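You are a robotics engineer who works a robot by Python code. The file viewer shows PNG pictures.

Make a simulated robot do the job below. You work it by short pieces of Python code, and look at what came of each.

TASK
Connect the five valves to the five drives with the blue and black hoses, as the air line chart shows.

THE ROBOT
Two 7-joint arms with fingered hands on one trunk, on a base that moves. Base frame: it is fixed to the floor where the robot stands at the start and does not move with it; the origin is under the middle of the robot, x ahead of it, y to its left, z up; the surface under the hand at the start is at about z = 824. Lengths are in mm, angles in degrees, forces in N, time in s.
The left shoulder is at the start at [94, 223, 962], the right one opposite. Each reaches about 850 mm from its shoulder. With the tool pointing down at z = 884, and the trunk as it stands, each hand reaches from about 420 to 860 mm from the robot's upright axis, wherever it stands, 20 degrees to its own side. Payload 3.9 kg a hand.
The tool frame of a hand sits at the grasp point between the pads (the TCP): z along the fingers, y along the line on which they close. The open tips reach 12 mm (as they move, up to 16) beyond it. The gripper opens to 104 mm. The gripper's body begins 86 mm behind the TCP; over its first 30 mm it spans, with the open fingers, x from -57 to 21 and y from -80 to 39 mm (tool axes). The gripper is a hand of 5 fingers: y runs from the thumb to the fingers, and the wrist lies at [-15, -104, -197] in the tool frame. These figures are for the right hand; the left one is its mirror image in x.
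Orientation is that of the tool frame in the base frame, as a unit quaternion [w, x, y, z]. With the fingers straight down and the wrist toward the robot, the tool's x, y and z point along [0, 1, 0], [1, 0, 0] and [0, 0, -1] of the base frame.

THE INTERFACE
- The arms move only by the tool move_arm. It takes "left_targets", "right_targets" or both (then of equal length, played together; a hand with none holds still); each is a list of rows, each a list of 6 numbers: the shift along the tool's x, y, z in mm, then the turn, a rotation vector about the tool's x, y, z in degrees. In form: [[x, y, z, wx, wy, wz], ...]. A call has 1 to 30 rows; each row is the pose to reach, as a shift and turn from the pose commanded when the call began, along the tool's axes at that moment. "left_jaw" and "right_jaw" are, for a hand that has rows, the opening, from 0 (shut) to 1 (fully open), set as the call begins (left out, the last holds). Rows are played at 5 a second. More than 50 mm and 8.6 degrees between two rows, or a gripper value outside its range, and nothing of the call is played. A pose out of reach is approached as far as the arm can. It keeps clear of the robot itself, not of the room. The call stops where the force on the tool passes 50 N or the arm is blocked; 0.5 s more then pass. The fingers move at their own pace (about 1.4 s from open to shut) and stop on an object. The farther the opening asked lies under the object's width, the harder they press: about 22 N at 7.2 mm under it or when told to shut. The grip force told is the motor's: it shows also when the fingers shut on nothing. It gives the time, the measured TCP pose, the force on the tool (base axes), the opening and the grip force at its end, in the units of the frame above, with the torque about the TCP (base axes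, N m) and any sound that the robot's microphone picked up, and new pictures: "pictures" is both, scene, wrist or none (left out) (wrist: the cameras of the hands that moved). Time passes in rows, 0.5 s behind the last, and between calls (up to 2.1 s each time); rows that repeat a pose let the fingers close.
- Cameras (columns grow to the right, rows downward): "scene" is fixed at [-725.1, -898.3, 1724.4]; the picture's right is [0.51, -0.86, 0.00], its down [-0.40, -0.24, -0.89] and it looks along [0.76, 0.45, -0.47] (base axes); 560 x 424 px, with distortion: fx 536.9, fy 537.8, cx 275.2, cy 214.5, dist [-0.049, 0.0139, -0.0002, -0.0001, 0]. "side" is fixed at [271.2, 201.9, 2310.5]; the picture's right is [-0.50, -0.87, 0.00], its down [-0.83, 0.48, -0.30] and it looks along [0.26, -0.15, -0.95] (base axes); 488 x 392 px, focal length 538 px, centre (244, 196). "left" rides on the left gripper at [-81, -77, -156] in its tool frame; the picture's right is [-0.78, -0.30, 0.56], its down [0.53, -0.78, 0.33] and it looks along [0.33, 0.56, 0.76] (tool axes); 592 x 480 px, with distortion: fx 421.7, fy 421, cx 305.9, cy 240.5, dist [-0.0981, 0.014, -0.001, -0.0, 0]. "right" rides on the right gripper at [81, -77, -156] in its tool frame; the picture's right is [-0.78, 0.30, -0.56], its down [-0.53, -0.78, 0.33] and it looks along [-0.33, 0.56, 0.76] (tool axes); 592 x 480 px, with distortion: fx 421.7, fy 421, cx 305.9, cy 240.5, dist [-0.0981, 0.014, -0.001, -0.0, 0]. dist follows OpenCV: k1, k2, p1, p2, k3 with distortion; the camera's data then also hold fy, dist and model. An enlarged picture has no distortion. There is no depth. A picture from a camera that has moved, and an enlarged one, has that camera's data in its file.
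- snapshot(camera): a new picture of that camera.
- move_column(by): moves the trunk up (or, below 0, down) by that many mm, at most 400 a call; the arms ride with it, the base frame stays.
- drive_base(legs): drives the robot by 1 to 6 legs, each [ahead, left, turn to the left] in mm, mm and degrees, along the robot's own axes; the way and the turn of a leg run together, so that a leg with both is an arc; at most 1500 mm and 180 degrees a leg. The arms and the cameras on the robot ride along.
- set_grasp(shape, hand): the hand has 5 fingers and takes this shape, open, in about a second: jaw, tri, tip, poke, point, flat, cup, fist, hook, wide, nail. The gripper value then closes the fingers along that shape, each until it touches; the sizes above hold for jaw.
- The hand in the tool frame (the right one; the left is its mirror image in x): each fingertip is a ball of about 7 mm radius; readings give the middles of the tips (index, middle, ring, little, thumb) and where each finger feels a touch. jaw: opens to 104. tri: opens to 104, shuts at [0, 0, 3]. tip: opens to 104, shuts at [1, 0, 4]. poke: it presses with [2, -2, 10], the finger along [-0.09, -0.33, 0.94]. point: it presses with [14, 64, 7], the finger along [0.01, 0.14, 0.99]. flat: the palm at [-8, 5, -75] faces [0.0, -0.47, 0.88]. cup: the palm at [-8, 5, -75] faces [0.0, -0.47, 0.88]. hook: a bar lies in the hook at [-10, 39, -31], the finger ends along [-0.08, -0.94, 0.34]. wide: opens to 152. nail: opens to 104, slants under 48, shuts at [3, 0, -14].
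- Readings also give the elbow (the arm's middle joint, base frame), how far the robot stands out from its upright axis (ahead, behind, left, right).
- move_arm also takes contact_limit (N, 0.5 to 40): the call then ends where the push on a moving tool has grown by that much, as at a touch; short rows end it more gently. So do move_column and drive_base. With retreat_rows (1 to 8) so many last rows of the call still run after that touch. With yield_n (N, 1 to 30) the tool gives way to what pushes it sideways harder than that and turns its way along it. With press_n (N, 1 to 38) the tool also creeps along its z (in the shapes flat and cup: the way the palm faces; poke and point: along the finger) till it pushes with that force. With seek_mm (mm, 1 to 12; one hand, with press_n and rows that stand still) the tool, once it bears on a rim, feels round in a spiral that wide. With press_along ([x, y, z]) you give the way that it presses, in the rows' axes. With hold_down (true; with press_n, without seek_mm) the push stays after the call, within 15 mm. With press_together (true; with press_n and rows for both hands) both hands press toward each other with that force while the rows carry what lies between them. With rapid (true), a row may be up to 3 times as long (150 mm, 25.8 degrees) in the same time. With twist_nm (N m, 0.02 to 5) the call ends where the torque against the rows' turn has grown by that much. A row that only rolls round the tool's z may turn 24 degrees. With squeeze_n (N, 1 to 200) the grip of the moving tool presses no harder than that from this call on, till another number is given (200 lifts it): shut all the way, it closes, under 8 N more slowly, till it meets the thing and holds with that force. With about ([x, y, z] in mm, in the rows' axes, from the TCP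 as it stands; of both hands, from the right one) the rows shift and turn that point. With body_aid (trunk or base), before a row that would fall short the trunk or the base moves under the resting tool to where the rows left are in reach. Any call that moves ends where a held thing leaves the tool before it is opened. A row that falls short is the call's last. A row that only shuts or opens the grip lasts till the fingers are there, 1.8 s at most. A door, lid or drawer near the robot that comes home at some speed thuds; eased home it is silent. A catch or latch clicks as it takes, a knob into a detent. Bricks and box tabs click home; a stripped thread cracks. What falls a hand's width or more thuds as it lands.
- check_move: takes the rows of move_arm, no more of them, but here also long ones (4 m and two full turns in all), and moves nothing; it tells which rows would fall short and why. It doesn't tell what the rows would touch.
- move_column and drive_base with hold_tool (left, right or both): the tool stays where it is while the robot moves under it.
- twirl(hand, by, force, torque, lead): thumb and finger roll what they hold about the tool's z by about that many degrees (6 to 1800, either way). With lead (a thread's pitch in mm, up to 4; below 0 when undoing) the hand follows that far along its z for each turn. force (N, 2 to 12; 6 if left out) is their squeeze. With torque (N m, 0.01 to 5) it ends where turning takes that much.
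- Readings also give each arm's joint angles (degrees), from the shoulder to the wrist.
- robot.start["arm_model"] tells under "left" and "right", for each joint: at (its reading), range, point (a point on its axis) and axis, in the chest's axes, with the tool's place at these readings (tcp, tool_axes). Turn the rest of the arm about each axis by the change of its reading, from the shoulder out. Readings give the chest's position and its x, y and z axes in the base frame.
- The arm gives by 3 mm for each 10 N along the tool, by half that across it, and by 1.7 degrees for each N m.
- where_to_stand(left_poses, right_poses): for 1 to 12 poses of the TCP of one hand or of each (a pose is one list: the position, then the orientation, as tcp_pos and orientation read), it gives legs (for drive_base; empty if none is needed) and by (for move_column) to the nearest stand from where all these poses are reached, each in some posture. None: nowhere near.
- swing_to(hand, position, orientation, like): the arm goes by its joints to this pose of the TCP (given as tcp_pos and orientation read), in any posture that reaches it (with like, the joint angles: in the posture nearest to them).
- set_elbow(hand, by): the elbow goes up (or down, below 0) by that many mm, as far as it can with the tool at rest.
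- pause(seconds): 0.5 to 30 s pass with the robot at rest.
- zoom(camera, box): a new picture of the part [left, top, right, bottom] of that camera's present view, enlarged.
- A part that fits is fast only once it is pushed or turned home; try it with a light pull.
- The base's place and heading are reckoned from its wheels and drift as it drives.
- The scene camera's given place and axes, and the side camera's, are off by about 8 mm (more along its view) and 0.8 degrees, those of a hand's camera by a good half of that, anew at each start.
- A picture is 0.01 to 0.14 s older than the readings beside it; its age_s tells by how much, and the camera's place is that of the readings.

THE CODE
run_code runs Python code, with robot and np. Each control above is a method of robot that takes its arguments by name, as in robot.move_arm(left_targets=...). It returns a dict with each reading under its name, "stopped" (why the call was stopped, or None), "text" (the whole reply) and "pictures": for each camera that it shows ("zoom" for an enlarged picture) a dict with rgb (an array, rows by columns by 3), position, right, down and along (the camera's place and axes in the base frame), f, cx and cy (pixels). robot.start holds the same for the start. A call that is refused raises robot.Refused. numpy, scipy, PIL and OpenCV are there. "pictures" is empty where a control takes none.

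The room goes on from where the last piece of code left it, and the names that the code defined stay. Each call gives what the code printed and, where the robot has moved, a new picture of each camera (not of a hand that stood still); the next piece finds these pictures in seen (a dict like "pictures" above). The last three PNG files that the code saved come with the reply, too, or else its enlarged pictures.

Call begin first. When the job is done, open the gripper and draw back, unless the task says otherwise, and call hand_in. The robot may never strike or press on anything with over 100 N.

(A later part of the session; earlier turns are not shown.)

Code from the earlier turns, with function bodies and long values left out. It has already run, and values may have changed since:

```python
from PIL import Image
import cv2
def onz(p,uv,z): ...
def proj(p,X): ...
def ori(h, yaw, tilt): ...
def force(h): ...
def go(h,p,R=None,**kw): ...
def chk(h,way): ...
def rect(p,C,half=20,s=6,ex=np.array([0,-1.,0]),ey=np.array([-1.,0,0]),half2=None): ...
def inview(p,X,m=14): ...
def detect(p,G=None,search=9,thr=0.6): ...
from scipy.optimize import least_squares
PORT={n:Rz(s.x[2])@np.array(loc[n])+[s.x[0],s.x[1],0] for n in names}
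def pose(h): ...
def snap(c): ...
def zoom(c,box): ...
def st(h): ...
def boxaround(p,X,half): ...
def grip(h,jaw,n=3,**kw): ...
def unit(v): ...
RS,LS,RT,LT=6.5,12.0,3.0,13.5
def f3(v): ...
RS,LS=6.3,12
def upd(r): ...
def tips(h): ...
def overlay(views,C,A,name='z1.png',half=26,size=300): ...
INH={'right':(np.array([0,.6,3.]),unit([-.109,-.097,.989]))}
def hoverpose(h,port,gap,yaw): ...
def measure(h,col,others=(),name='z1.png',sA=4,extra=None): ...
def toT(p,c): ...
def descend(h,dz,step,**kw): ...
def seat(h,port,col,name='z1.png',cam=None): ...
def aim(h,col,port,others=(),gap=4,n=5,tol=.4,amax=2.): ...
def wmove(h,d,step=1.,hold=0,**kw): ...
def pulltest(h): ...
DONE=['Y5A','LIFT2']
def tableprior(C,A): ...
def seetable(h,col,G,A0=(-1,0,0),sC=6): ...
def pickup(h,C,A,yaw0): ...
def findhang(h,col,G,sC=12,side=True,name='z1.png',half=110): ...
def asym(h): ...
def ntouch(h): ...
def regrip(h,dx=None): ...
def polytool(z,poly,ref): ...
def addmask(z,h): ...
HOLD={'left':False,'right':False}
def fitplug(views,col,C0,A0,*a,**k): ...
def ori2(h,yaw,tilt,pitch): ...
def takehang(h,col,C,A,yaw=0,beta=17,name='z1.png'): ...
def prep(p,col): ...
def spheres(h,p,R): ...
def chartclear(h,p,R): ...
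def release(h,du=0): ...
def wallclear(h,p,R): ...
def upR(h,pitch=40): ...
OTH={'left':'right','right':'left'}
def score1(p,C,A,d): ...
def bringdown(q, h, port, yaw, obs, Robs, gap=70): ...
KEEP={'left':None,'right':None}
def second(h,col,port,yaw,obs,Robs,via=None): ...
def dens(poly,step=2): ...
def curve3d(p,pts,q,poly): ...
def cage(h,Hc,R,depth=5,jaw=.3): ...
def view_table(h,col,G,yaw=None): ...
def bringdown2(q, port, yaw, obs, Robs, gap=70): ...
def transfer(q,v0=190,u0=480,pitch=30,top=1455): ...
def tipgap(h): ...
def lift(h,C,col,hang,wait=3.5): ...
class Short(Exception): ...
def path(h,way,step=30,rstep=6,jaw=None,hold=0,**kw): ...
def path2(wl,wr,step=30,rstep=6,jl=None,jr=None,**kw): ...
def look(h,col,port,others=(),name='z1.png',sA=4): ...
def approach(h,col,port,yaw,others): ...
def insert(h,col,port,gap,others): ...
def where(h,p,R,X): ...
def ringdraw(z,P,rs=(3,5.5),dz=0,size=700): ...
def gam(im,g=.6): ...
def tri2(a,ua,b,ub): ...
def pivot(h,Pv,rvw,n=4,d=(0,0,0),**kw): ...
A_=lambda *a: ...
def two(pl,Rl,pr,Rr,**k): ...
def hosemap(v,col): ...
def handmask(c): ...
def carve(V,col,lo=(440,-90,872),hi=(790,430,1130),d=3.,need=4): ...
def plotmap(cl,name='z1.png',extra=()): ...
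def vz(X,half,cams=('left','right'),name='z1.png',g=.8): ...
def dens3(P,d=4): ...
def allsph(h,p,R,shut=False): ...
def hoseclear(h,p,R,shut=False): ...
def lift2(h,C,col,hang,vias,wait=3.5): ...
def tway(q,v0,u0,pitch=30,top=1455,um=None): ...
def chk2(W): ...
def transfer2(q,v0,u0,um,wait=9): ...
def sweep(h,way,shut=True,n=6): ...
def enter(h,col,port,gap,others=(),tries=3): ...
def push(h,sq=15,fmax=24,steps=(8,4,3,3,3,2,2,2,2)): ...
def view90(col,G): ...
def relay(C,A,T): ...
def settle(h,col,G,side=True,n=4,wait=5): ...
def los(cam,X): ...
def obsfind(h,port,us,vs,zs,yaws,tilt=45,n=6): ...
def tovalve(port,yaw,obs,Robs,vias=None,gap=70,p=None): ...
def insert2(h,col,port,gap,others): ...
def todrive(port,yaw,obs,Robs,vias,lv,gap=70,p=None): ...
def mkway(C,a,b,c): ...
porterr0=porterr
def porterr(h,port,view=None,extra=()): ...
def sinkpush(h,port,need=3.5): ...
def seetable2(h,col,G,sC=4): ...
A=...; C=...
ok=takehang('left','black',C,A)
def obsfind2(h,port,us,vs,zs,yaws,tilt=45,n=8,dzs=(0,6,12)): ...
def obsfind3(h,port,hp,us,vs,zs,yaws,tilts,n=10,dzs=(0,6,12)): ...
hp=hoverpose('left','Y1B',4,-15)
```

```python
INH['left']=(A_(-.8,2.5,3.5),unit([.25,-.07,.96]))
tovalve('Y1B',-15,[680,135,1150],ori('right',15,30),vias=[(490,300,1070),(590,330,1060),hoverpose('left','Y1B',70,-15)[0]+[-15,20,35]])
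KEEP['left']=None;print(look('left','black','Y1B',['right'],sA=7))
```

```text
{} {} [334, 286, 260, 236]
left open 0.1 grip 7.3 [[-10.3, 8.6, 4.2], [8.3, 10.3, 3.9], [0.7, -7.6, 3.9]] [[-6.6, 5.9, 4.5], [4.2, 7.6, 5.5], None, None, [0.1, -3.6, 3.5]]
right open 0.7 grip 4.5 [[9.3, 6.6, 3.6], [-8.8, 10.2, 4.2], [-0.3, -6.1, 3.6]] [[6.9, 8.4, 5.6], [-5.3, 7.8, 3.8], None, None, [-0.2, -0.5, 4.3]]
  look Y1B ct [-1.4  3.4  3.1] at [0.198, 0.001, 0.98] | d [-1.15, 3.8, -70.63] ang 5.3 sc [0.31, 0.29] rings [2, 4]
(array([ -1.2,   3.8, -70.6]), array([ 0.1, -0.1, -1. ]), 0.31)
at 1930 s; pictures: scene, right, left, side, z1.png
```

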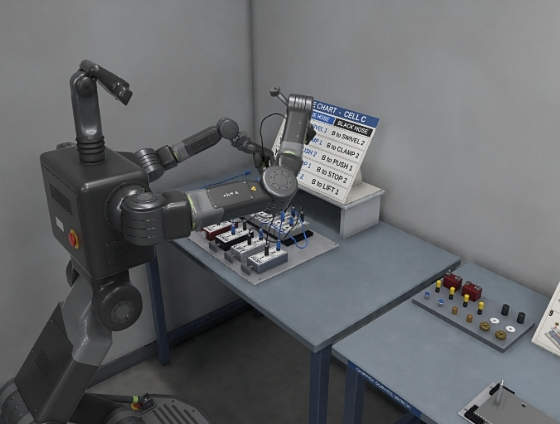

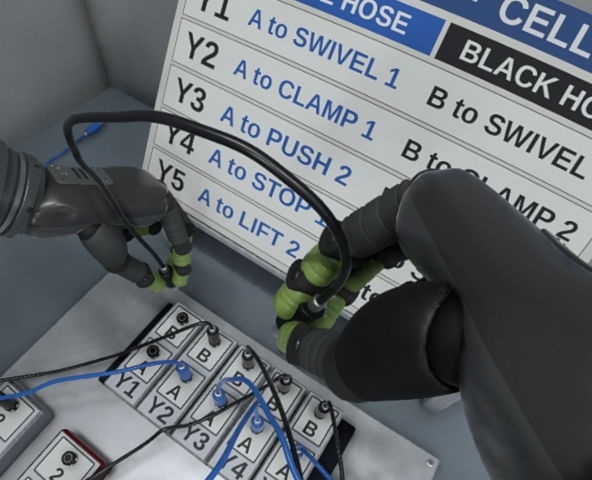

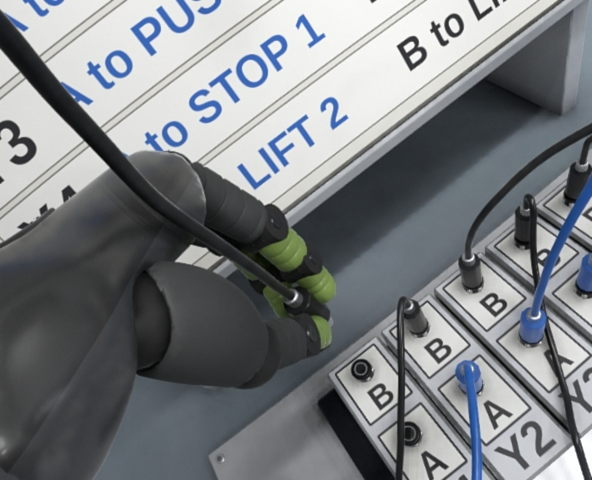

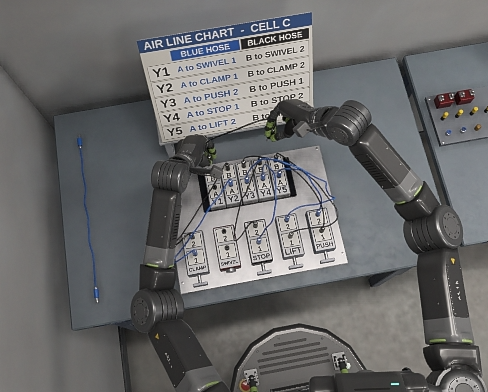

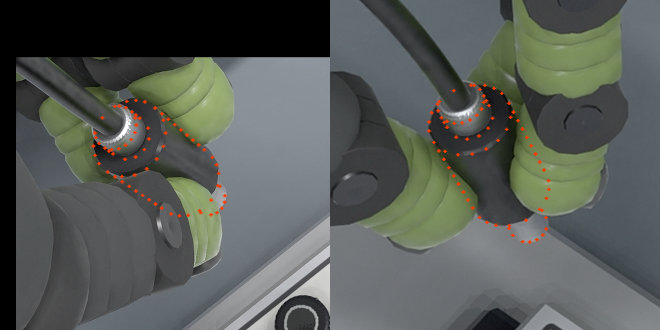

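```python
REF={}
def mkref(h,port,marks):
    full=snap(h);z=zoom(h,boxaround(full,PORT[port],35));e,k=porterr0(h,port,full,[z]);print('ref e',e,k)
    ims=[]
    for M in marks:
        M=A_(*M)
        if not inview(full,M): continue
        z=zoom(h,boxaround(full,M,30));z['position']=z['position']-e
        t=rect(z,M,10,6).astype(np.float32).mean(2);REF[(h,tuple(M))]=t;ims.append(t)
    return np.hstack(ims).astype(np.uint8)
def porterr(h,port,view=None,extra=()):
    v=view or snap(h);obs=[]
    G={n:PORT[n] for n in PORT if n not in DONE}
    for q,sig,thr in [(v,.2,.62)]+[(z,.5,.66) for z in extra]:
        for n,x in detect(q,G,5,thr).items():
            if np.linalg.norm(x[0]-PORT[n])<4.5: obs.append((q,PORT[n],x[1],1/(sig*(1+np.linalg.norm(PORT[n]-PORT[port])/100))))
    for (c,M),t in REF.items():
        M=np.array(M)
        if c!=h or np.linalg.norm(M-PORT[port])>110 or not inview(v,M): continue
        im=rect(v,M,14.5,6).astype(np.float32).mean(2);res=cv2.matchTemplate(im,cv2.GaussianBlur(t,(0,0),1.5),cv2.TM_CCOEFF_NORMED)
        i,j=np.unravel_index(res.argmax(),res.shape);sc=res[i,j]
        if sc<.8 or not(0<i<res.shape[0]-1 and 0<j<res.shape[1]-1): continue
        di=.5*(res[i-1,j]-res[i+1,j])/(res[i-1,j]-2*sc+res[i+1,j]);dj=.5*(res[i,j-1]-res[i,j+1])/(res[i,j-1]-2*sc+res[i,j+1]);o=(res.shape[0]-1)/2
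        X=M+A_(-(i+di-o)/6,-(j+dj-o)/6,0);obs.append((v,M,proj(v,X)[0],1/(.25*(1+np.linalg.norm(M-PORT[port])/100))))
        if VERB: print('    mark',M,np.round(X-M,1),round(float(sc),2))
    if not obs: return np.zeros(3),0
    s=least_squares(lambda e:np.r_[np.concatenate([(proj(q,P+e)[0]-uv)*w for q,P,uv,w in obs]),e/1.0],np.zeros(3),loss='soft_l1')
    return s.x,len(obs)
VERB=True
f=snap('left');print([np.round(onz(f,np.array(x,float),871),1) for x in [(381,397),(438,350),(495,413),(493,303)]])
im=mkref('left','Y1B',[(702,290,871),(702,244,871),(654,244,871),(702,198,871)])
Image.fromarray(im).save('z2.png')
p,R=hoverpose('left','Y1B',38,-15);go('left',p,R,step=10,rstep=3,contact_limit=5)
print(porterr0('left','Y1B'),porterr('left','Y1B'));print(look('left','black','Y1B',['right'],sA=5))
```

```text
[array([699.4, 291.2, 871. ]), array([700.2, 245.3, 871. ]), array([652., 245., 871.]), array([701.1, 199.3, 871. ])]
ref e [ 0.2  0.9 -2.3] 3
    mark [702. 290. 871.] [ 0.8 -0.8  0. ] 0.93
    mark [702. 244. 871.] [ 0.7 -0.5  0. ] 0.99
    mark [654. 244. 871.] [ 1.2 -0.4  0. ] 0.95
    mark [702. 198. 871.] [ 0.8 -0.   0. ] 0.99
(array([ 0.9, -0.8, -0.9]), 2) (array([ 1.3, -0.7, -1.9]), 6)
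    mark [702. 290. 871.] [ 0.8 -0.8  0. ] 0.93
    mark [702. 244. 871.] [ 0.7 -0.5  0. ] 0.99
    mark [654. 244. 871.] [ 1.2 -0.4  0. ] 0.95
    mark [702. 198. 871.] [ 0.8 -0.   0. ] 0.99
  look Y1B ct [-0.5  2.8  3.2] at [0.239, -0.12, 0.964] | d [3.88, -2.34, -40.98] ang 7.6 sc [0.28, 0.22] rings [7, 4]
(array([  3.9,  -2.3, -41. ]), array([-0.1,  0.1, -1. ]), 0.28)
at 1932 s; pictures: scene, left, side, z2.png, z1.png
```

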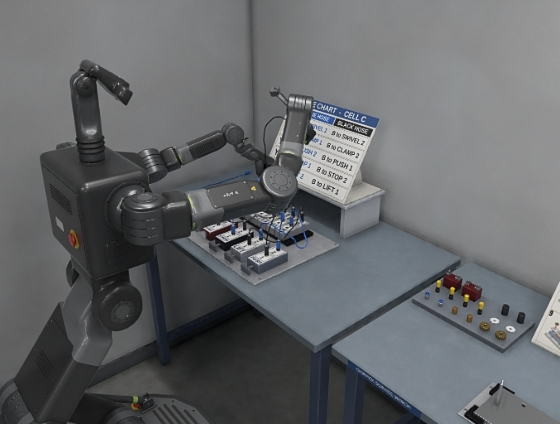

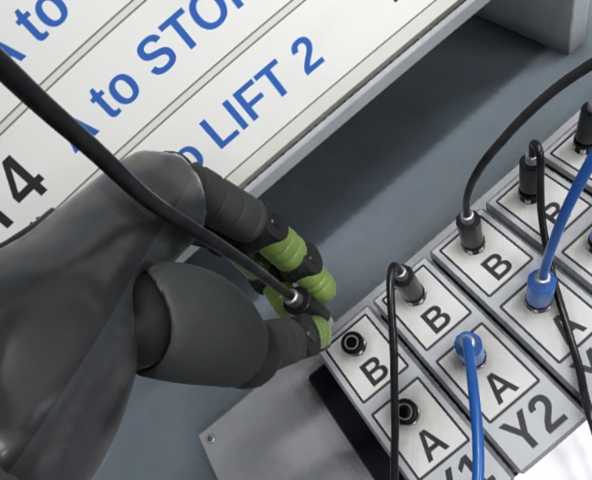

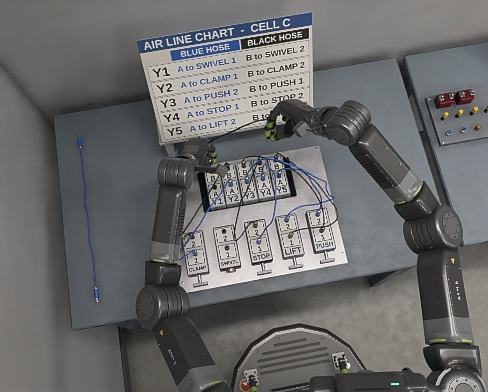

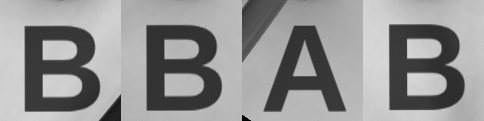

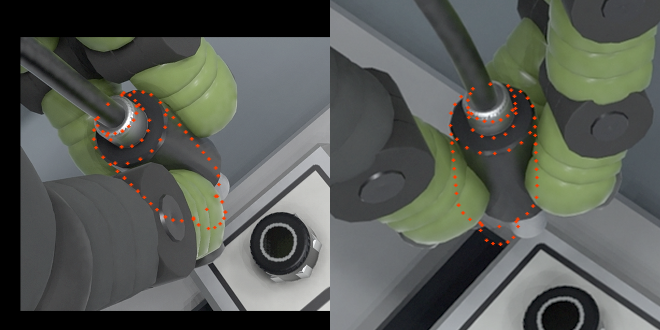

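```python
VERB=False
for at in ([.17,.04,.98],[.14,.06,.98]):
    INH['left']=(A_(-1.3,3.8,3.5),unit(at));KEEP['left']=None
    print(look('left','black','Y1B',['right'],sA=2.5,name='z1.png' if at[0]>.15 else 'z2.png'))
```

```text
look Y1B ct [-1.2  3.8  3.2] at [0.18, -0.004, 0.984] | d [0.67, 0.94, -40.88] ang 1.2 sc [0.32, 0.28] rings [7, 4]
(array([  0.7,   0.9, -40.9]), array([-0., -0., -1.]), 0.32)
  look Y1B ct [-1.3  3.7  3. ] at [0.18, -0.006, 0.984] | d [0.78, 0.93, -41.13] ang 1.2 sc [0.32, 0.28] rings [7, 4]
(array([  0.8,   0.9, -41.1]), array([-0., -0., -1.]), 0.32)
at 1932 s; pictures: z1.png, z2.png
```

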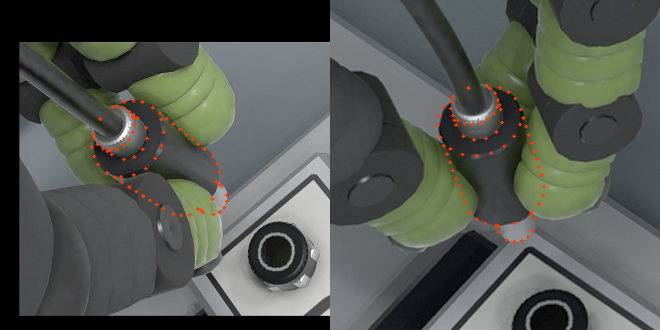

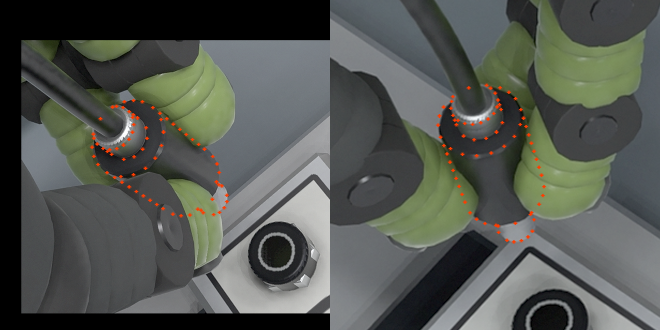

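```python
KEEP['left']=INH['left']
p,R=hoverpose('left','Y1B',13,-15);print(chartclear('left',p-[0,0,27],R));go('left',p,R,step=10,rstep=3,contact_limit=5)
ok,gap=aim('left','black','Y1B',['right']);print(ok,gap);tips('left');tips('right')
P_=PORT['Y1B'];vs=vz(P_+[0,0,6],24,name='z2.png',g=.6)
```

```text
24.690487292931216
  look Y1B ct [-1.4  3.7  2.9] at [0.179, -0.002, 0.984] | d [1.14, -0.28, -14.06] ang 0.5 sc [0.31, 0.3] rings [4, 3]
  look Y1B ct [-1.4  3.7  2.9] at [0.182, 0.004, 0.983] | d [-0.15, 0.11, -4.72] ang 0.7 sc [0.3, 0.27] rings [4, 2]
True 4.719372685527674
left open 0.1 grip 7.6 [[-10.3, 8.6, 4.2], [8.3, 10.3, 3.9], [0.7, -7.6, 3.9]] [[-6.4, 5.6, 3.1], [5.0, 6.5, 6.4], None, None, [-0.3, -3.1, 4.0]]
right open 0.7 grip 5.5 [[9.3, 6.6, 3.6], [-8.8, 10.2, 4.2], [-0.3, -6.1, 3.6]] [[7.1, 8.3, 5.0], [-5.4, 7.9, 4.5], None, None, [-0.1, -0.1, 3.8]]
at 1935 s; pictures: scene, left, side, z1.png, z2.png
```

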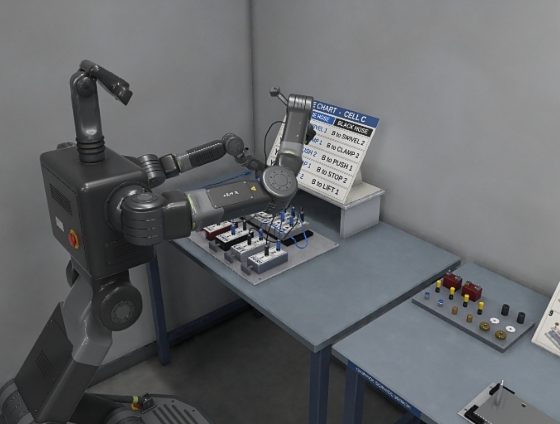

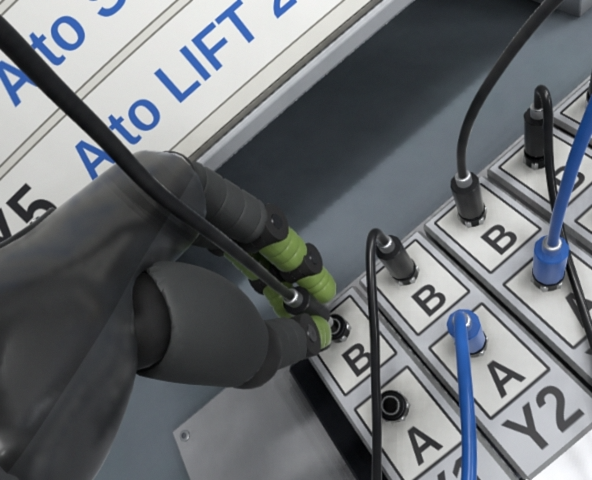

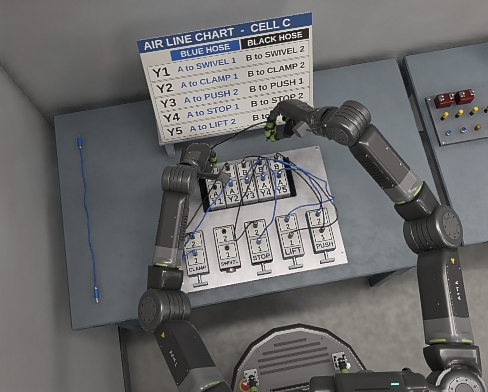

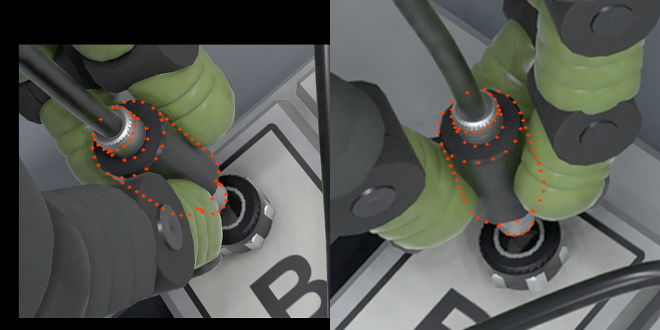

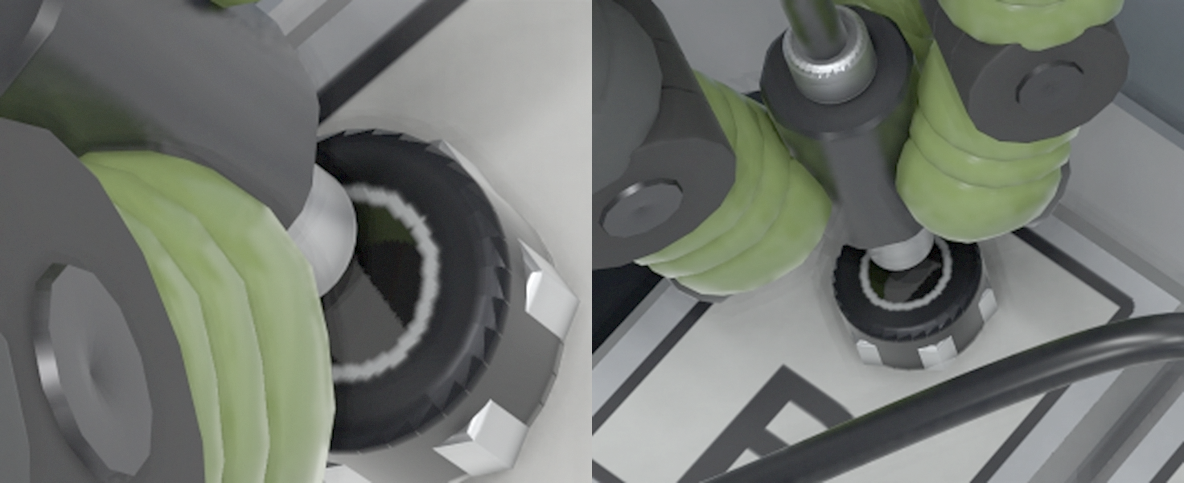

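```python
z0=pose('left')[0][2];r=wmove('left',[0,0,-10],1,contact_limit=3.);print(pose('left')[0],z0-pose('left')[0][2],force('left'),bool(r['stopped']))
vs=vz(P_+[0,0,6],24,name='z2.png',g=.6)
```

```text
[717.1 293.3 901.9] 8.0 [ 0.7 -0.9  1.6] False
at 1937 s; pictures: scene, left, side, z2.png
```

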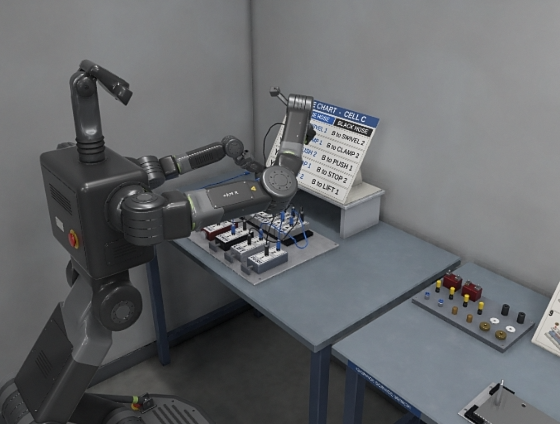

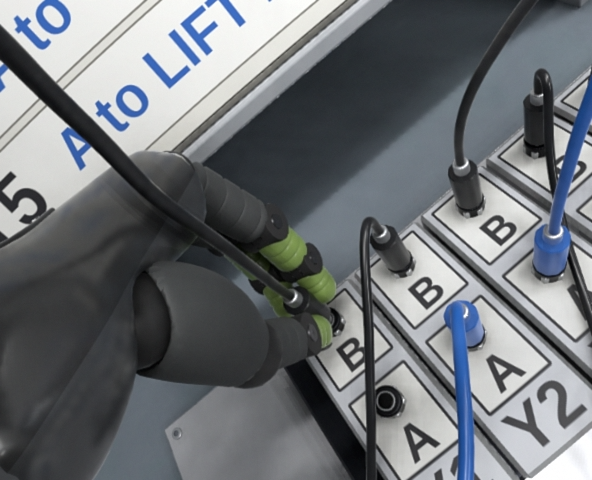

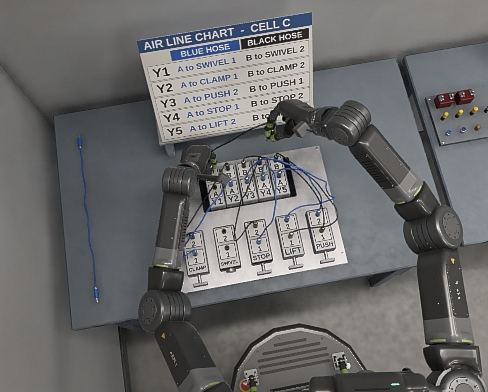

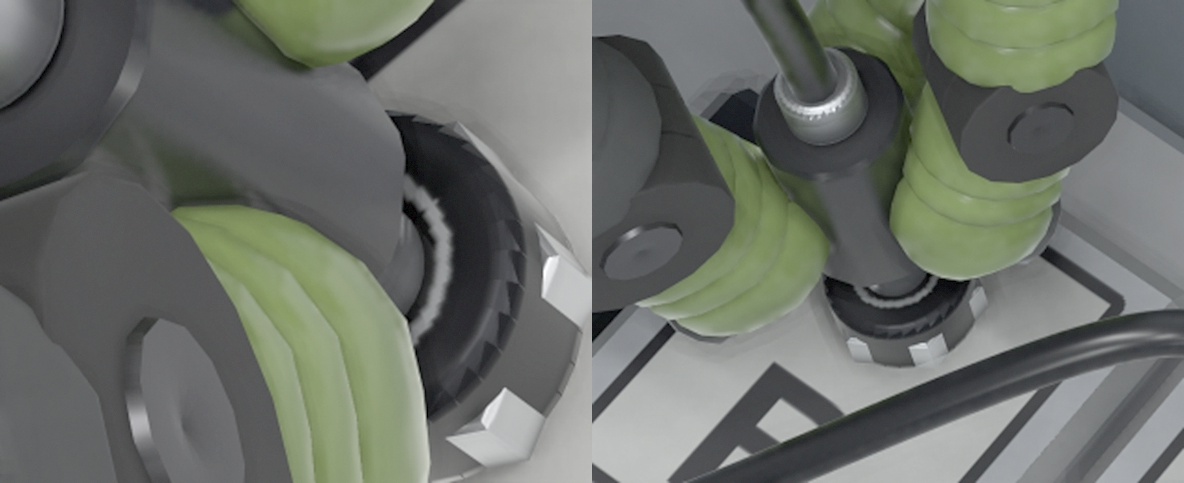

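```python
ok=sinkpush('left','Y1B',need=2);print(ok,DONE[-2:]);tips('left');tips('right')
if ok:
    grip('left',.28,n=4);HOLD['left']=False;p,R=pose('left')
    path('left',[(p+[3,22,12],R),(p+[-10,62,55],R)],step=8,contact_limit=5);st('left')
    seat('left','Y1B','black',name='z1.png')
    INH['right']=(A_(0,3.5,3),unit([-.15,0,1]))
    c,a,s,vs=measure('right','black',name='z2.png',sA=8);print(asym('right'))
```

```text
sink 0.2 [-0.3 -0.2  3.5] []
   sink 4.4 [-0.8  0.2  3.9] []
   sink 5.4 [-1.7  0.   6. ] []
   push 4 went 0.3 F [-1.7  0.3  9.3] grip 14.7 0.2 [] 
   push 7 went 2.6 F [-3.2  1.1 12.5] grip 15.4 0.5 [] 
   push 10 went 2.9 F [-2.1  1.4 14.5] grip 15.0 1.2 [] 
   push 13 went 3.2 F [-2.9  1.4 19.5] grip 14.7 1.2 [] 
   push 15 went 6.9 F [-2.9  0.8 16.2] grip 15.0 0.2 ['heard: snap'] 
   pull -4.7 rose 0.3 []
True ['CLAMP1', 'Y1B']
left open 0.5 grip 15.4 [[-10.3, 9.9, 5.0], [8.9, 11.2, 3.5], [2.2, -6.1, 2.7]] [[-5.7, 7.1, 4.2], [5.4, 8.0, 8.7], None, None, [1.7, -0.7, 3.4]]
right open 1.6 grip 5.1 [[9.3, 6.6, 3.6], [-8.9, 9.6, 3.7], [-0.3, -6.1, 3.6]] [[6.8, 8.5, 3.4], [-5.2, 7.1, 5.4], None, None, [0.0, -0.9, 3.8]]
left [706.2 357.8 947.5] F [ 0.3  0.4 -1.1] open 29.4 grip 0.0 q [64.5, 29.5, -38.9, 61.8, 58.8, -69.1, 3.4] elb [ 325.2  490.5 1061.6]
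  seat Y1B gap -3.04 tilt [-0.1, -0.021, -0.995] score 0.49 rings 3
  in hand [0.2 0.7 3.7] [-0.18, 0.003, 0.984] tip [-4.4  0.7 28.8] [0.08]
-3.0999999999999996
at 1954 s; pictures: scene, left, side, z1.png, z2.png
```

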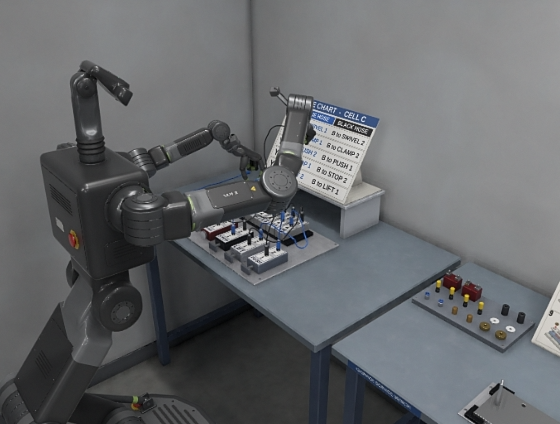

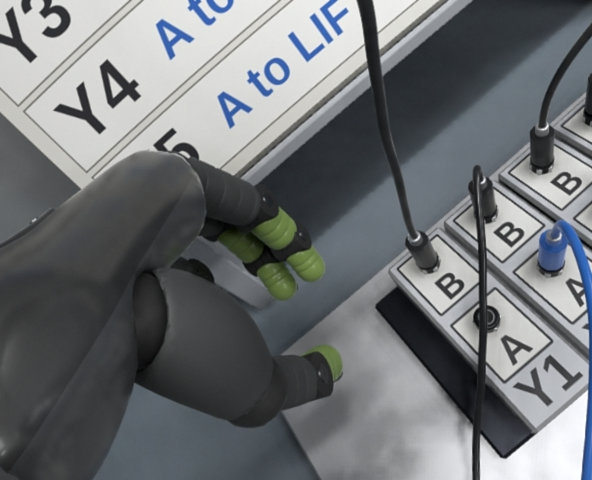

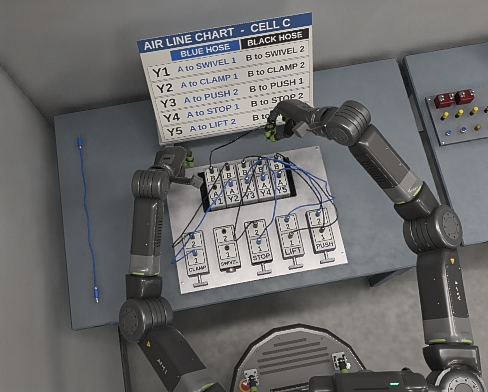

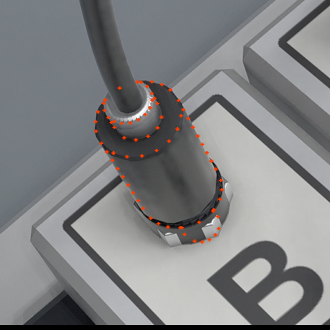

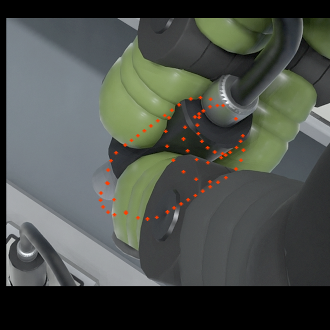

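```python
GP={'left':A_(0,1,3.5),'right':A_(0,4.5,3.5)};GS={'left':.8,'right':1.8}
def _look(h,col,port,others=(),name='z1.png',sA=4):
    p,R=pose(h);ct,at=KEEP[h] or INH[h];vs=[];ks=[]
    for c in (h,)+tuple(others):
        full=snap(c);Cr=p+R@ct;A=R@at
        z=zoom(c,boxaround(full,Cr+12*A,62 if c==h else 50))
        e,k=porterr(c,port,full,[z]) if c in('left','right') else (np.zeros(3),-1)
        if c==h: eh=e;C=Cr-eh
        z['position']=z['position']-e;vs.append(z);ks.append(k)
    g=p-eh+R@GP[h];C0,A0=C.copy(),A.copy()
    def pr(C,A):
        e=C-g;e=e-(e*A).sum(1,keepdims=True)*A;v=.01*(e*e).sum(1)/GS[h]**2
        if KEEP[h]: v=v+.015*(((C-C0)**2).sum(1)/.4**2+((A-A0)**2).sum(1)/.017**2)
        return v
    best=None
    for sd_ in range(1 if KEEP[h] else 3):
        r=fitplug(vs,col,C,A,2 if not KEEP[h] else .8,sA if not KEEP[h] else 2,prior=pr,soff=.35 if min(ks)>=2 else .8,seed=sd_)
        if best is None or sum(v['sc'] for v in vs)>best[0]: best=(sum(v['sc'] for v in vs),r,[(v['sc'],v.get('off',0)) for v in vs])
    c,a,s=best[1]
    for v,(sc,off) in zip(vs,best[2]): v['sc']=sc;v['off']=off
    ct,at=R.T@(c-p+eh),R.T@a;tip=c+a*(LS+LT);d=PORT[port]-tip
    print('  look',port,'ct',ct,'at',f3(at),'| d',np.round(d,2).tolist(),'ang',round(np.degrees(np.arccos(-a[2])),1),'sc',[v['sc'] for v in vs],'rings',ks)
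    if s>.15: INH[h]=(ct,at)
    if name: overlay(vs,c,a,name,28,330)
    return d,a,s
INH['right']=(A_(0,4.5,3.5),unit([-.15,.0,1]))
for yaw in (-20,-10,0,15,30):
    for gap in (70,13,-12):
        p,R=hoverpose('right','SWIVEL2',gap,yaw);print('R',yaw,gap,hoseclear('right',p,R,True),chk('right',[(A_(560,200,1130),ori('right',0,30)),(p,R)])[:60].split('\n')[0])
hp=hoverpose('right','SWIVEL2',4,0)
obsfind3('left','SWIVEL2',hp,(500,540,580),(400,430,460),(990,1020),(-25,-10,5),(35,50),n=8,dzs=(0,10,20,30))
```

```text
R -20 70 {} every row is in reach
R -20 13 {'STOP2': (20, 3)} every row is in reach
R -20 -12 {'STOP2': (9, 3)} every row is in reach
R -10 70 {} every row is in reach
R -10 13 {} every row is in reach
R -10 -12 {'STOP2': (10, 11), 'CLAMP1': (22, 4)} every row is in reach
R 0 70 {} every row is in reach
R 0 13 {'STOP2': (21, 15), 'CLAMP1': (21, 4)} every row is in reach
R 0 -12 {'STOP2': (11, 11), 'CLAMP1': (18, 4)} every row is in reach
R 15 70 {} every row is in reach
R 15 13 {'STOP2': (15, 15), 'CLAMP1': (19, 4)} every row is in reach
R 15 -12 {'STOP2': (3, 16), 'CLAMP1': (13, 4)} every row is in reach
R 30 70 {} every row is in reach
R 30 13 {'STOP2': (12, 15), 'CLAMP1': (17, 5)} every row is in reach
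R 30 -12 {'STOP2': (-5, 16), 'CLAMP1': (10, 4)} every row is in reach
(8.0, 28, 36, (580, 400, 990), 5, 35, [497.0, 406.0], array([ 501.,  414., 1160.]), 153)
(7.9, 28, 15, (540, 400, 990), 5, 35, [470.0, 346.0], array([ 461.,  414., 1160.]), 148)
(7.9, 28, 40, (580, 400, 990), -10, 35, [483.0, 357.0], array([ 508.,  434., 1160.]), 153)
(7.9, 28, 45, (580, 400, 990), 5, 50, [441.0, 431.0], array([ 498.,  457., 1149.]), 153)
(7.8, 28, 40, (540, 400, 990), -25, 35, [416.0, 281.0], array([ 479.,  451., 1160.]), 148)
(7.8, 28, 28, (540, 400, 990), -10, 35, [445.0, 309.0], array([ 468.,  434., 1160.]), 148)
(7.8, 28, 38, (540, 400, 990), 5, 50, [419.0, 373.0], array([ 458.,  457., 1149.]), 148)
(7.8, 28, 30, (540, 430, 990), 5, 35, [510.0, 337.0], array([ 461.,  444., 1160.]), 173)
at 1954 s; pictures: scene, side
```

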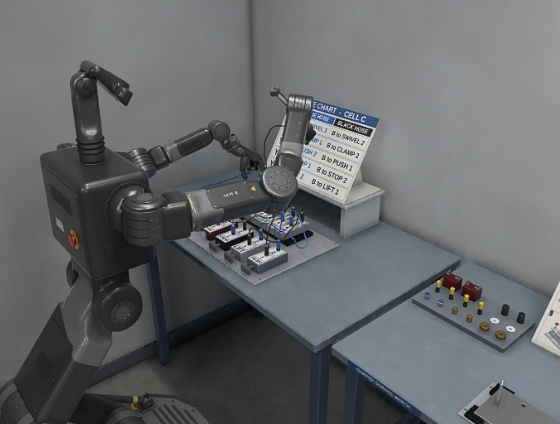

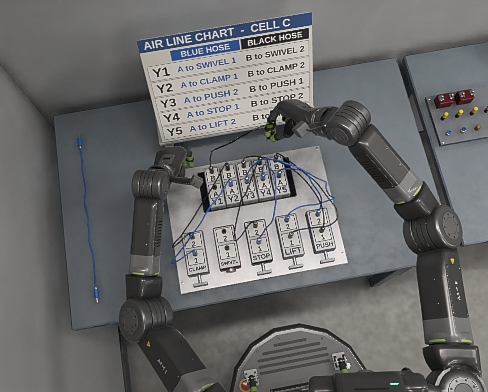

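```python
obs=A_(565,445,1000);Robs=ori('left',-8,45);print(where('left',obs,Robs,PORT['SWIVEL2']+[0,0,10]),where('left',obs,Robs,PORT['SWIVEL2']+[0,0,95])[0],wallclear('left',obs,Robs))
go('left',[680,410,990],ori('left',-10,25),step=15)
todrive('SWIVEL2',-8,obs,Robs,[(610,200,1140),(555,260,1075)],(620,440,1010))
KEEP['right']=None;print(look('right','black','SWIVEL2',['left'],sA=7))
```

```text
([477.0, 346.0], array([ 495.6,  505.1, 1163.6])) [542.0, 288.0] 87.0782409810231
{} {}
right open 0.1 grip 5.1 [[8.6, 6.5, 3.6], [-8.7, 9.5, 4.4], [1.0, -5.6, 3.3]] [[7.3, 7.5, 5.1], [-4.3, 6.4, 3.0], None, None, [0.5, -1.5, 4.2]]
right [540.2 285.5 968.3] F [ 0.8  0.2 -0.2] open 0.1 grip 5.1 q [88.7, -6.7, -90.0, 78.4, 49.0, -85.0, 98.0] elb [ 383.6  -45.5 1168. ]
  look SWIVEL2 ct [0.8 5.3 3.7] at [-0.082, -0.121, 0.989] | d [1.52, -2.42, -69.08] ang 7.8 sc [0.21, 0.42] rings [4, 2]
(array([  1.5,  -2.4, -69.1]), array([-0.1,  0.1, -1. ]), 0.42)
at 1961 s; pictures: scene, right, left, side, z1.png
```

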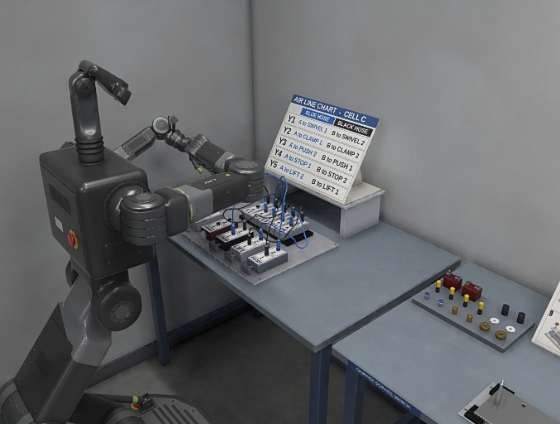

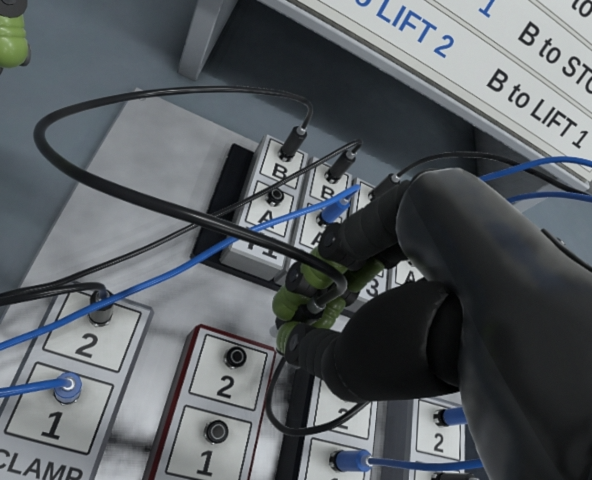

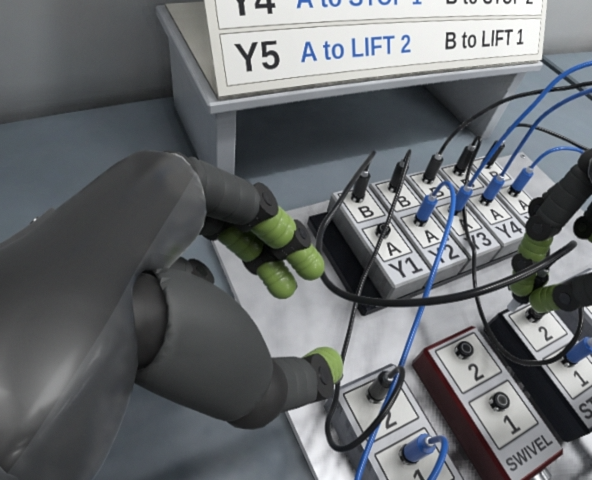

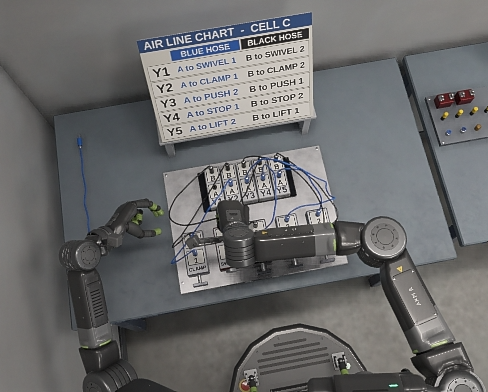

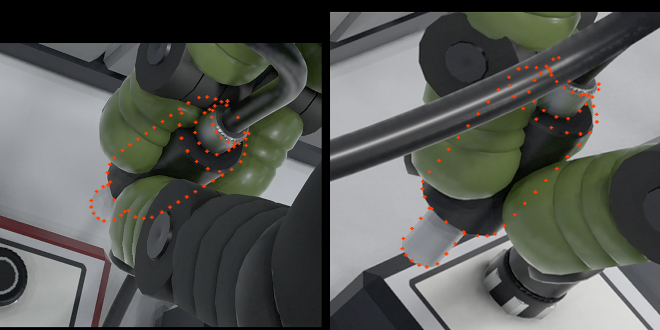

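```python
ok,gap=approach('right','black','SWIVEL2',-8,['left']);print(ok,gap);tips('right');st('right')
P_=PORT['SWIVEL2'];vs=vz(P_+[0,0,6],26,name='z2.png',g=.6)
```

```text
look SWIVEL2 ct [0.6 5.4 4. ] at [-0.079, -0.123, 0.989] | d [1.39, -2.33, -68.75] ang 7.9 sc [0.21, 0.41] rings [4, 2]
  look SWIVEL2 ct [1.9 4.2 1.3] at [-0.123, -0.066, 0.99] | d [0.35, -1.26, -44.68] ang 4.1 sc [0.2, 0.29] rings [4, 3]
  chart 196
  look SWIVEL2 ct [1.9 4.  1.5] at [-0.129, -0.063, 0.99] | d [1.45, 2.48, -13.06] ang 0.6 sc [0.21, 0.18] rings [3, 1]
  look SWIVEL2 ct [1.9 3.8 1.5] at [-0.133, -0.068, 0.989] | d [0.85, -0.96, -4.77] ang 0.8 sc [0.19, 0.28] rings [2, 1]
  look SWIVEL2 ct [1.9 3.9 1.5] at [-0.127, -0.072, 0.989] | d [-0.17, -0.58, -3.57] ang 0.7 sc [0.19, 0.25] rings [2, 1]
  look SWIVEL2 ct [1.9 3.9 1.5] at [-0.126, -0.073, 0.989] | d [0.01, 0.03, -3.25] ang 0.7 sc [0.19, 0.26] rings [2, 1]
True 3.254983584120396
right open 1.7 grip 6.7 [[8.6, 6.5, 3.6], [-10.1, 10.7, 3.5], [0.4, -6.3, 2.8]] [[5.5, 8.1, 5.8], [-5.2, 6.3, 4.6], None, None, [0.6, -0.9, 3.9]]
right [540.1 286.3 900.3] F [-0.3  0.8 -0.6] open 1.7 grip 6.7 q [79.8, -7.9, -93.1, 76.9, 37.2, -83.7, 99.7] elb [ 372.9  -37.7 1115. ]
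at 1966 s; pictures: scene, right, side, z1.png, z2.png
```

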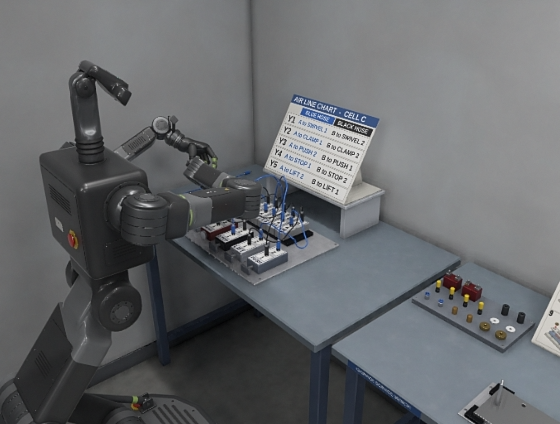

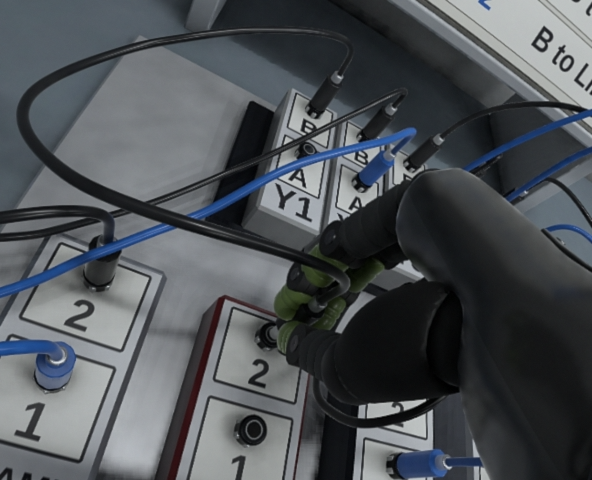

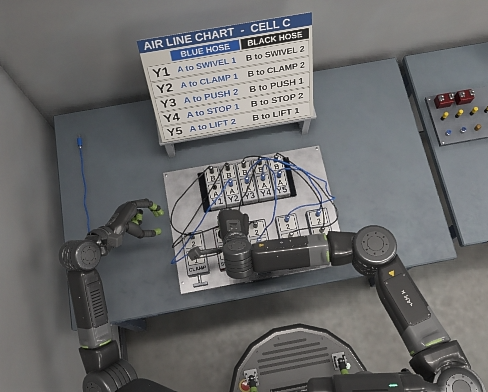

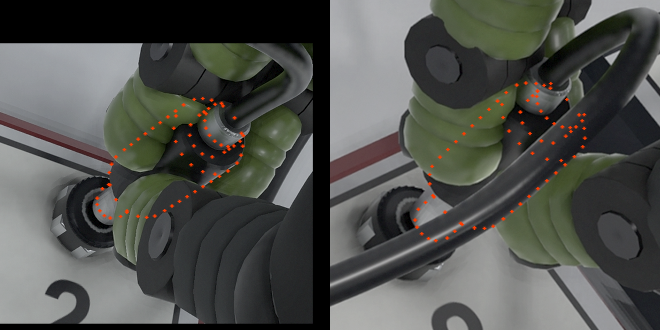

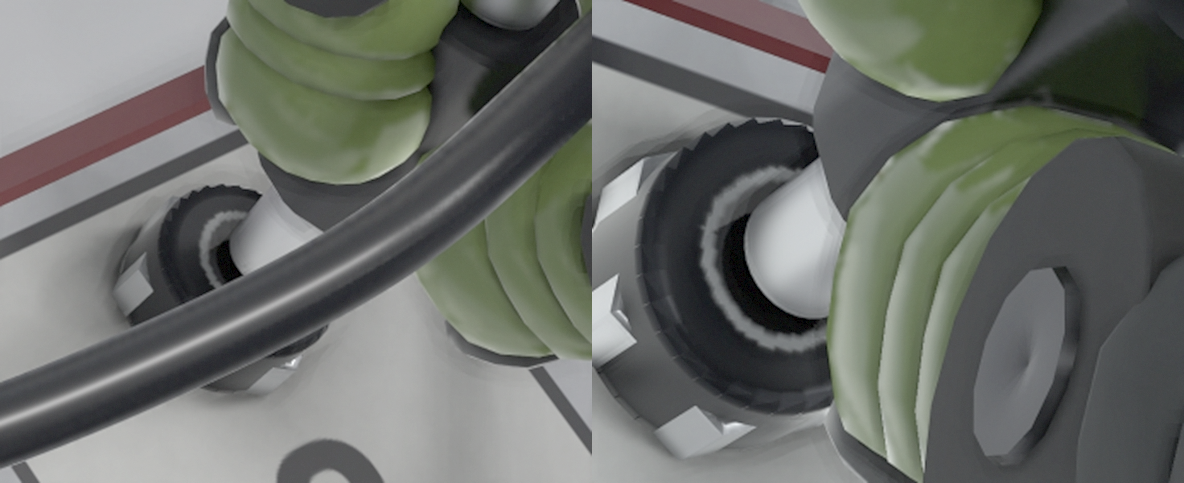

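```python
KEEP['right']=None;INH['right']=(A_(.6,5.6,4),unit([-.08,-.135,.99]));GP['right']=A_(.5,5.6,3.5)
print(look('right','black','SWIVEL2',['left'],sA=2.5))
```

```text
look SWIVEL2 ct [1.6 4.3 2.2] at [-0.124, -0.073, 0.99] | d [-0.42, 0.34, -2.55] ang 0.6 sc [0.18, 0.27] rings [2, 1]
(array([-0.4,  0.3, -2.5]), array([-0., -0., -1.]), 0.27)
at 1966 s; pictures: z1.png
```

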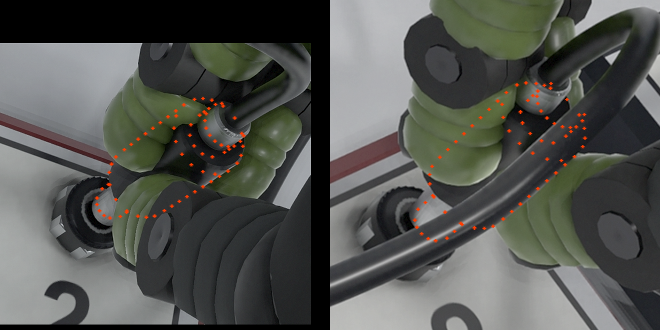

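```python
vs=[]
for c in ('left','right'):
    full=snap(c);z=zoom(c,boxaround(full,P_+[0,0,22],36));e,k=porterr(c,'SWIVEL2',full,[z]);z['position']=z['position']-e;vs.append(z);print(e,k,z['rgb'].shape)
ims=[]
for z in vs:
    im=cv2.resize(gam(z['rgb'],.6),None,fx=1.5,fy=1.5,interpolation=cv2.INTER_CUBIC)
    for hh in (0,10,20,30,40,45):
        x,y=proj(z,P_+[0,0,hh])[0]*1.5;cv2.circle(im,(int(x),int(y)),3,(255,0,0),-1);cv2.putText(im,str(hh),(int(x)+6,int(y)),0,.5,(255,255,0),1)
    ims.append(im)
m=min(i.shape[0] for i in ims);Image.fromarray(np.hstack([i[:m] for i in ims])).save('z1.png')
```

```text
[ 0.9 -0.   0. ] 1 (483, 592, 3)
[ 0.4  2.5 -0.4] 2 (483, 592, 3)
at 1966 s; pictures: z1.png
```

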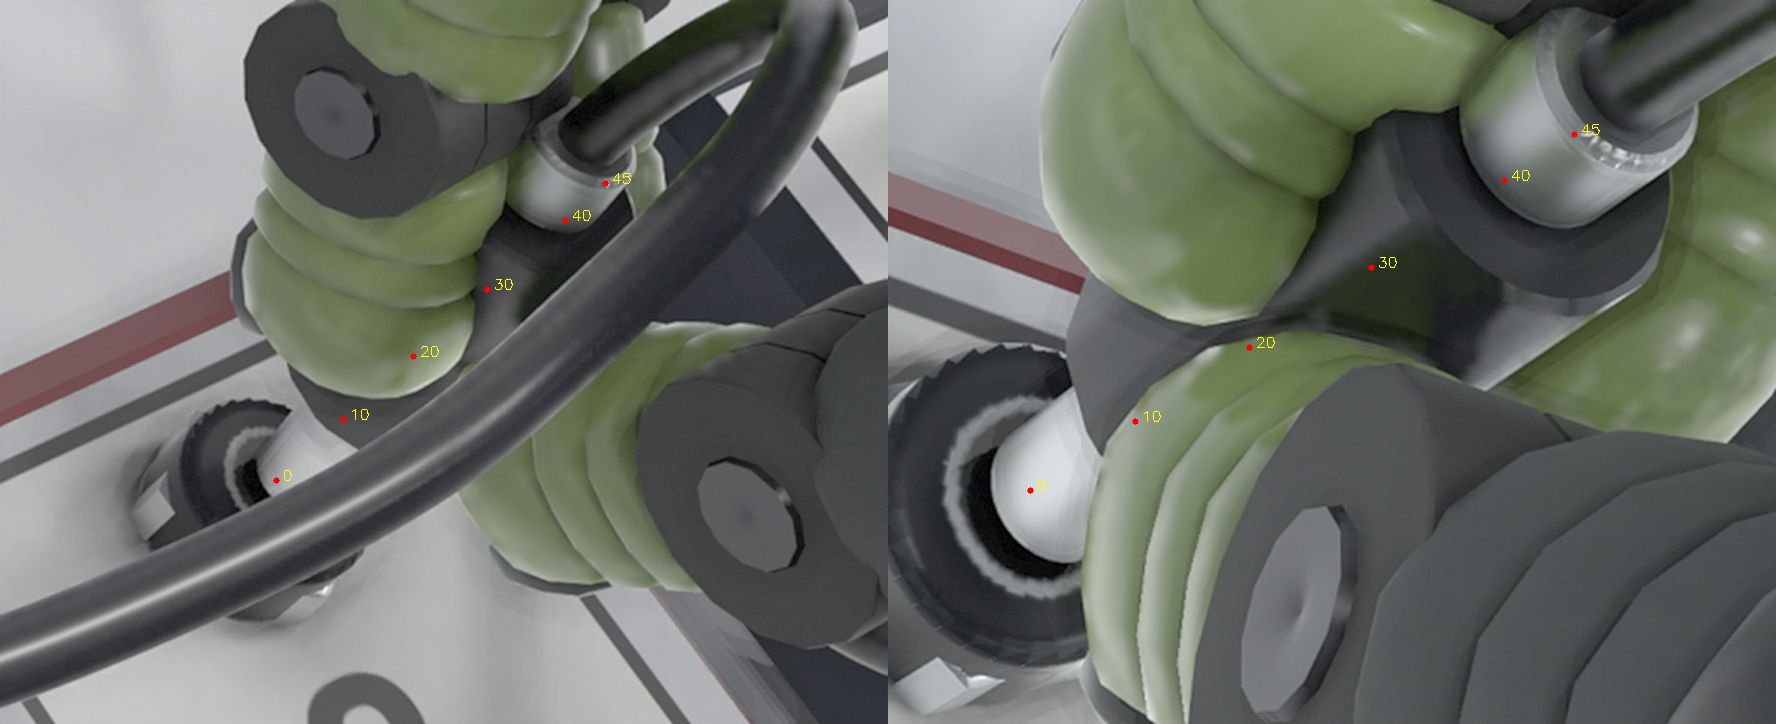

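```python
F_,e1=tri2(vs[0],A_(587,140)/1.5,vs[1],A_(1618-888,88)/1.5);T_,e2=tri2(vs[0],A_(299,467)/1.5,vs[1],A_(1058-888,484)/1.5)
print(F_-P_,e1,T_-P_,e2,np.linalg.norm(F_-T_),unit(F_-T_).round(3).tolist())
```

```text
[ 3.1 -2.1 43.8] 0.039597211653866184 [-0.3 -0.2  2.6] 0.16091044057435225 41.408765360424965 [0.082, -0.045, 0.996]
at 1966 s; pictures: none, as the robot has not moved
```

```python
Aup=unit(F_-T_);ax=unit(np.cross(Aup,[0,0,1.]))
pivot('right',T_,ax*np.degrees(np.arccos(Aup[2])),n=4,d=[.2,.1,1]);print(pose('right')[0],force('right'))
a=vz(P_+[0,0,6],24,name='z1.png',g=.6)
```

```text
[536.8 285.1 900.5] [ 0.2 -0.   0.2]
at 1967 s; pictures: scene, right, side, z1.png
```

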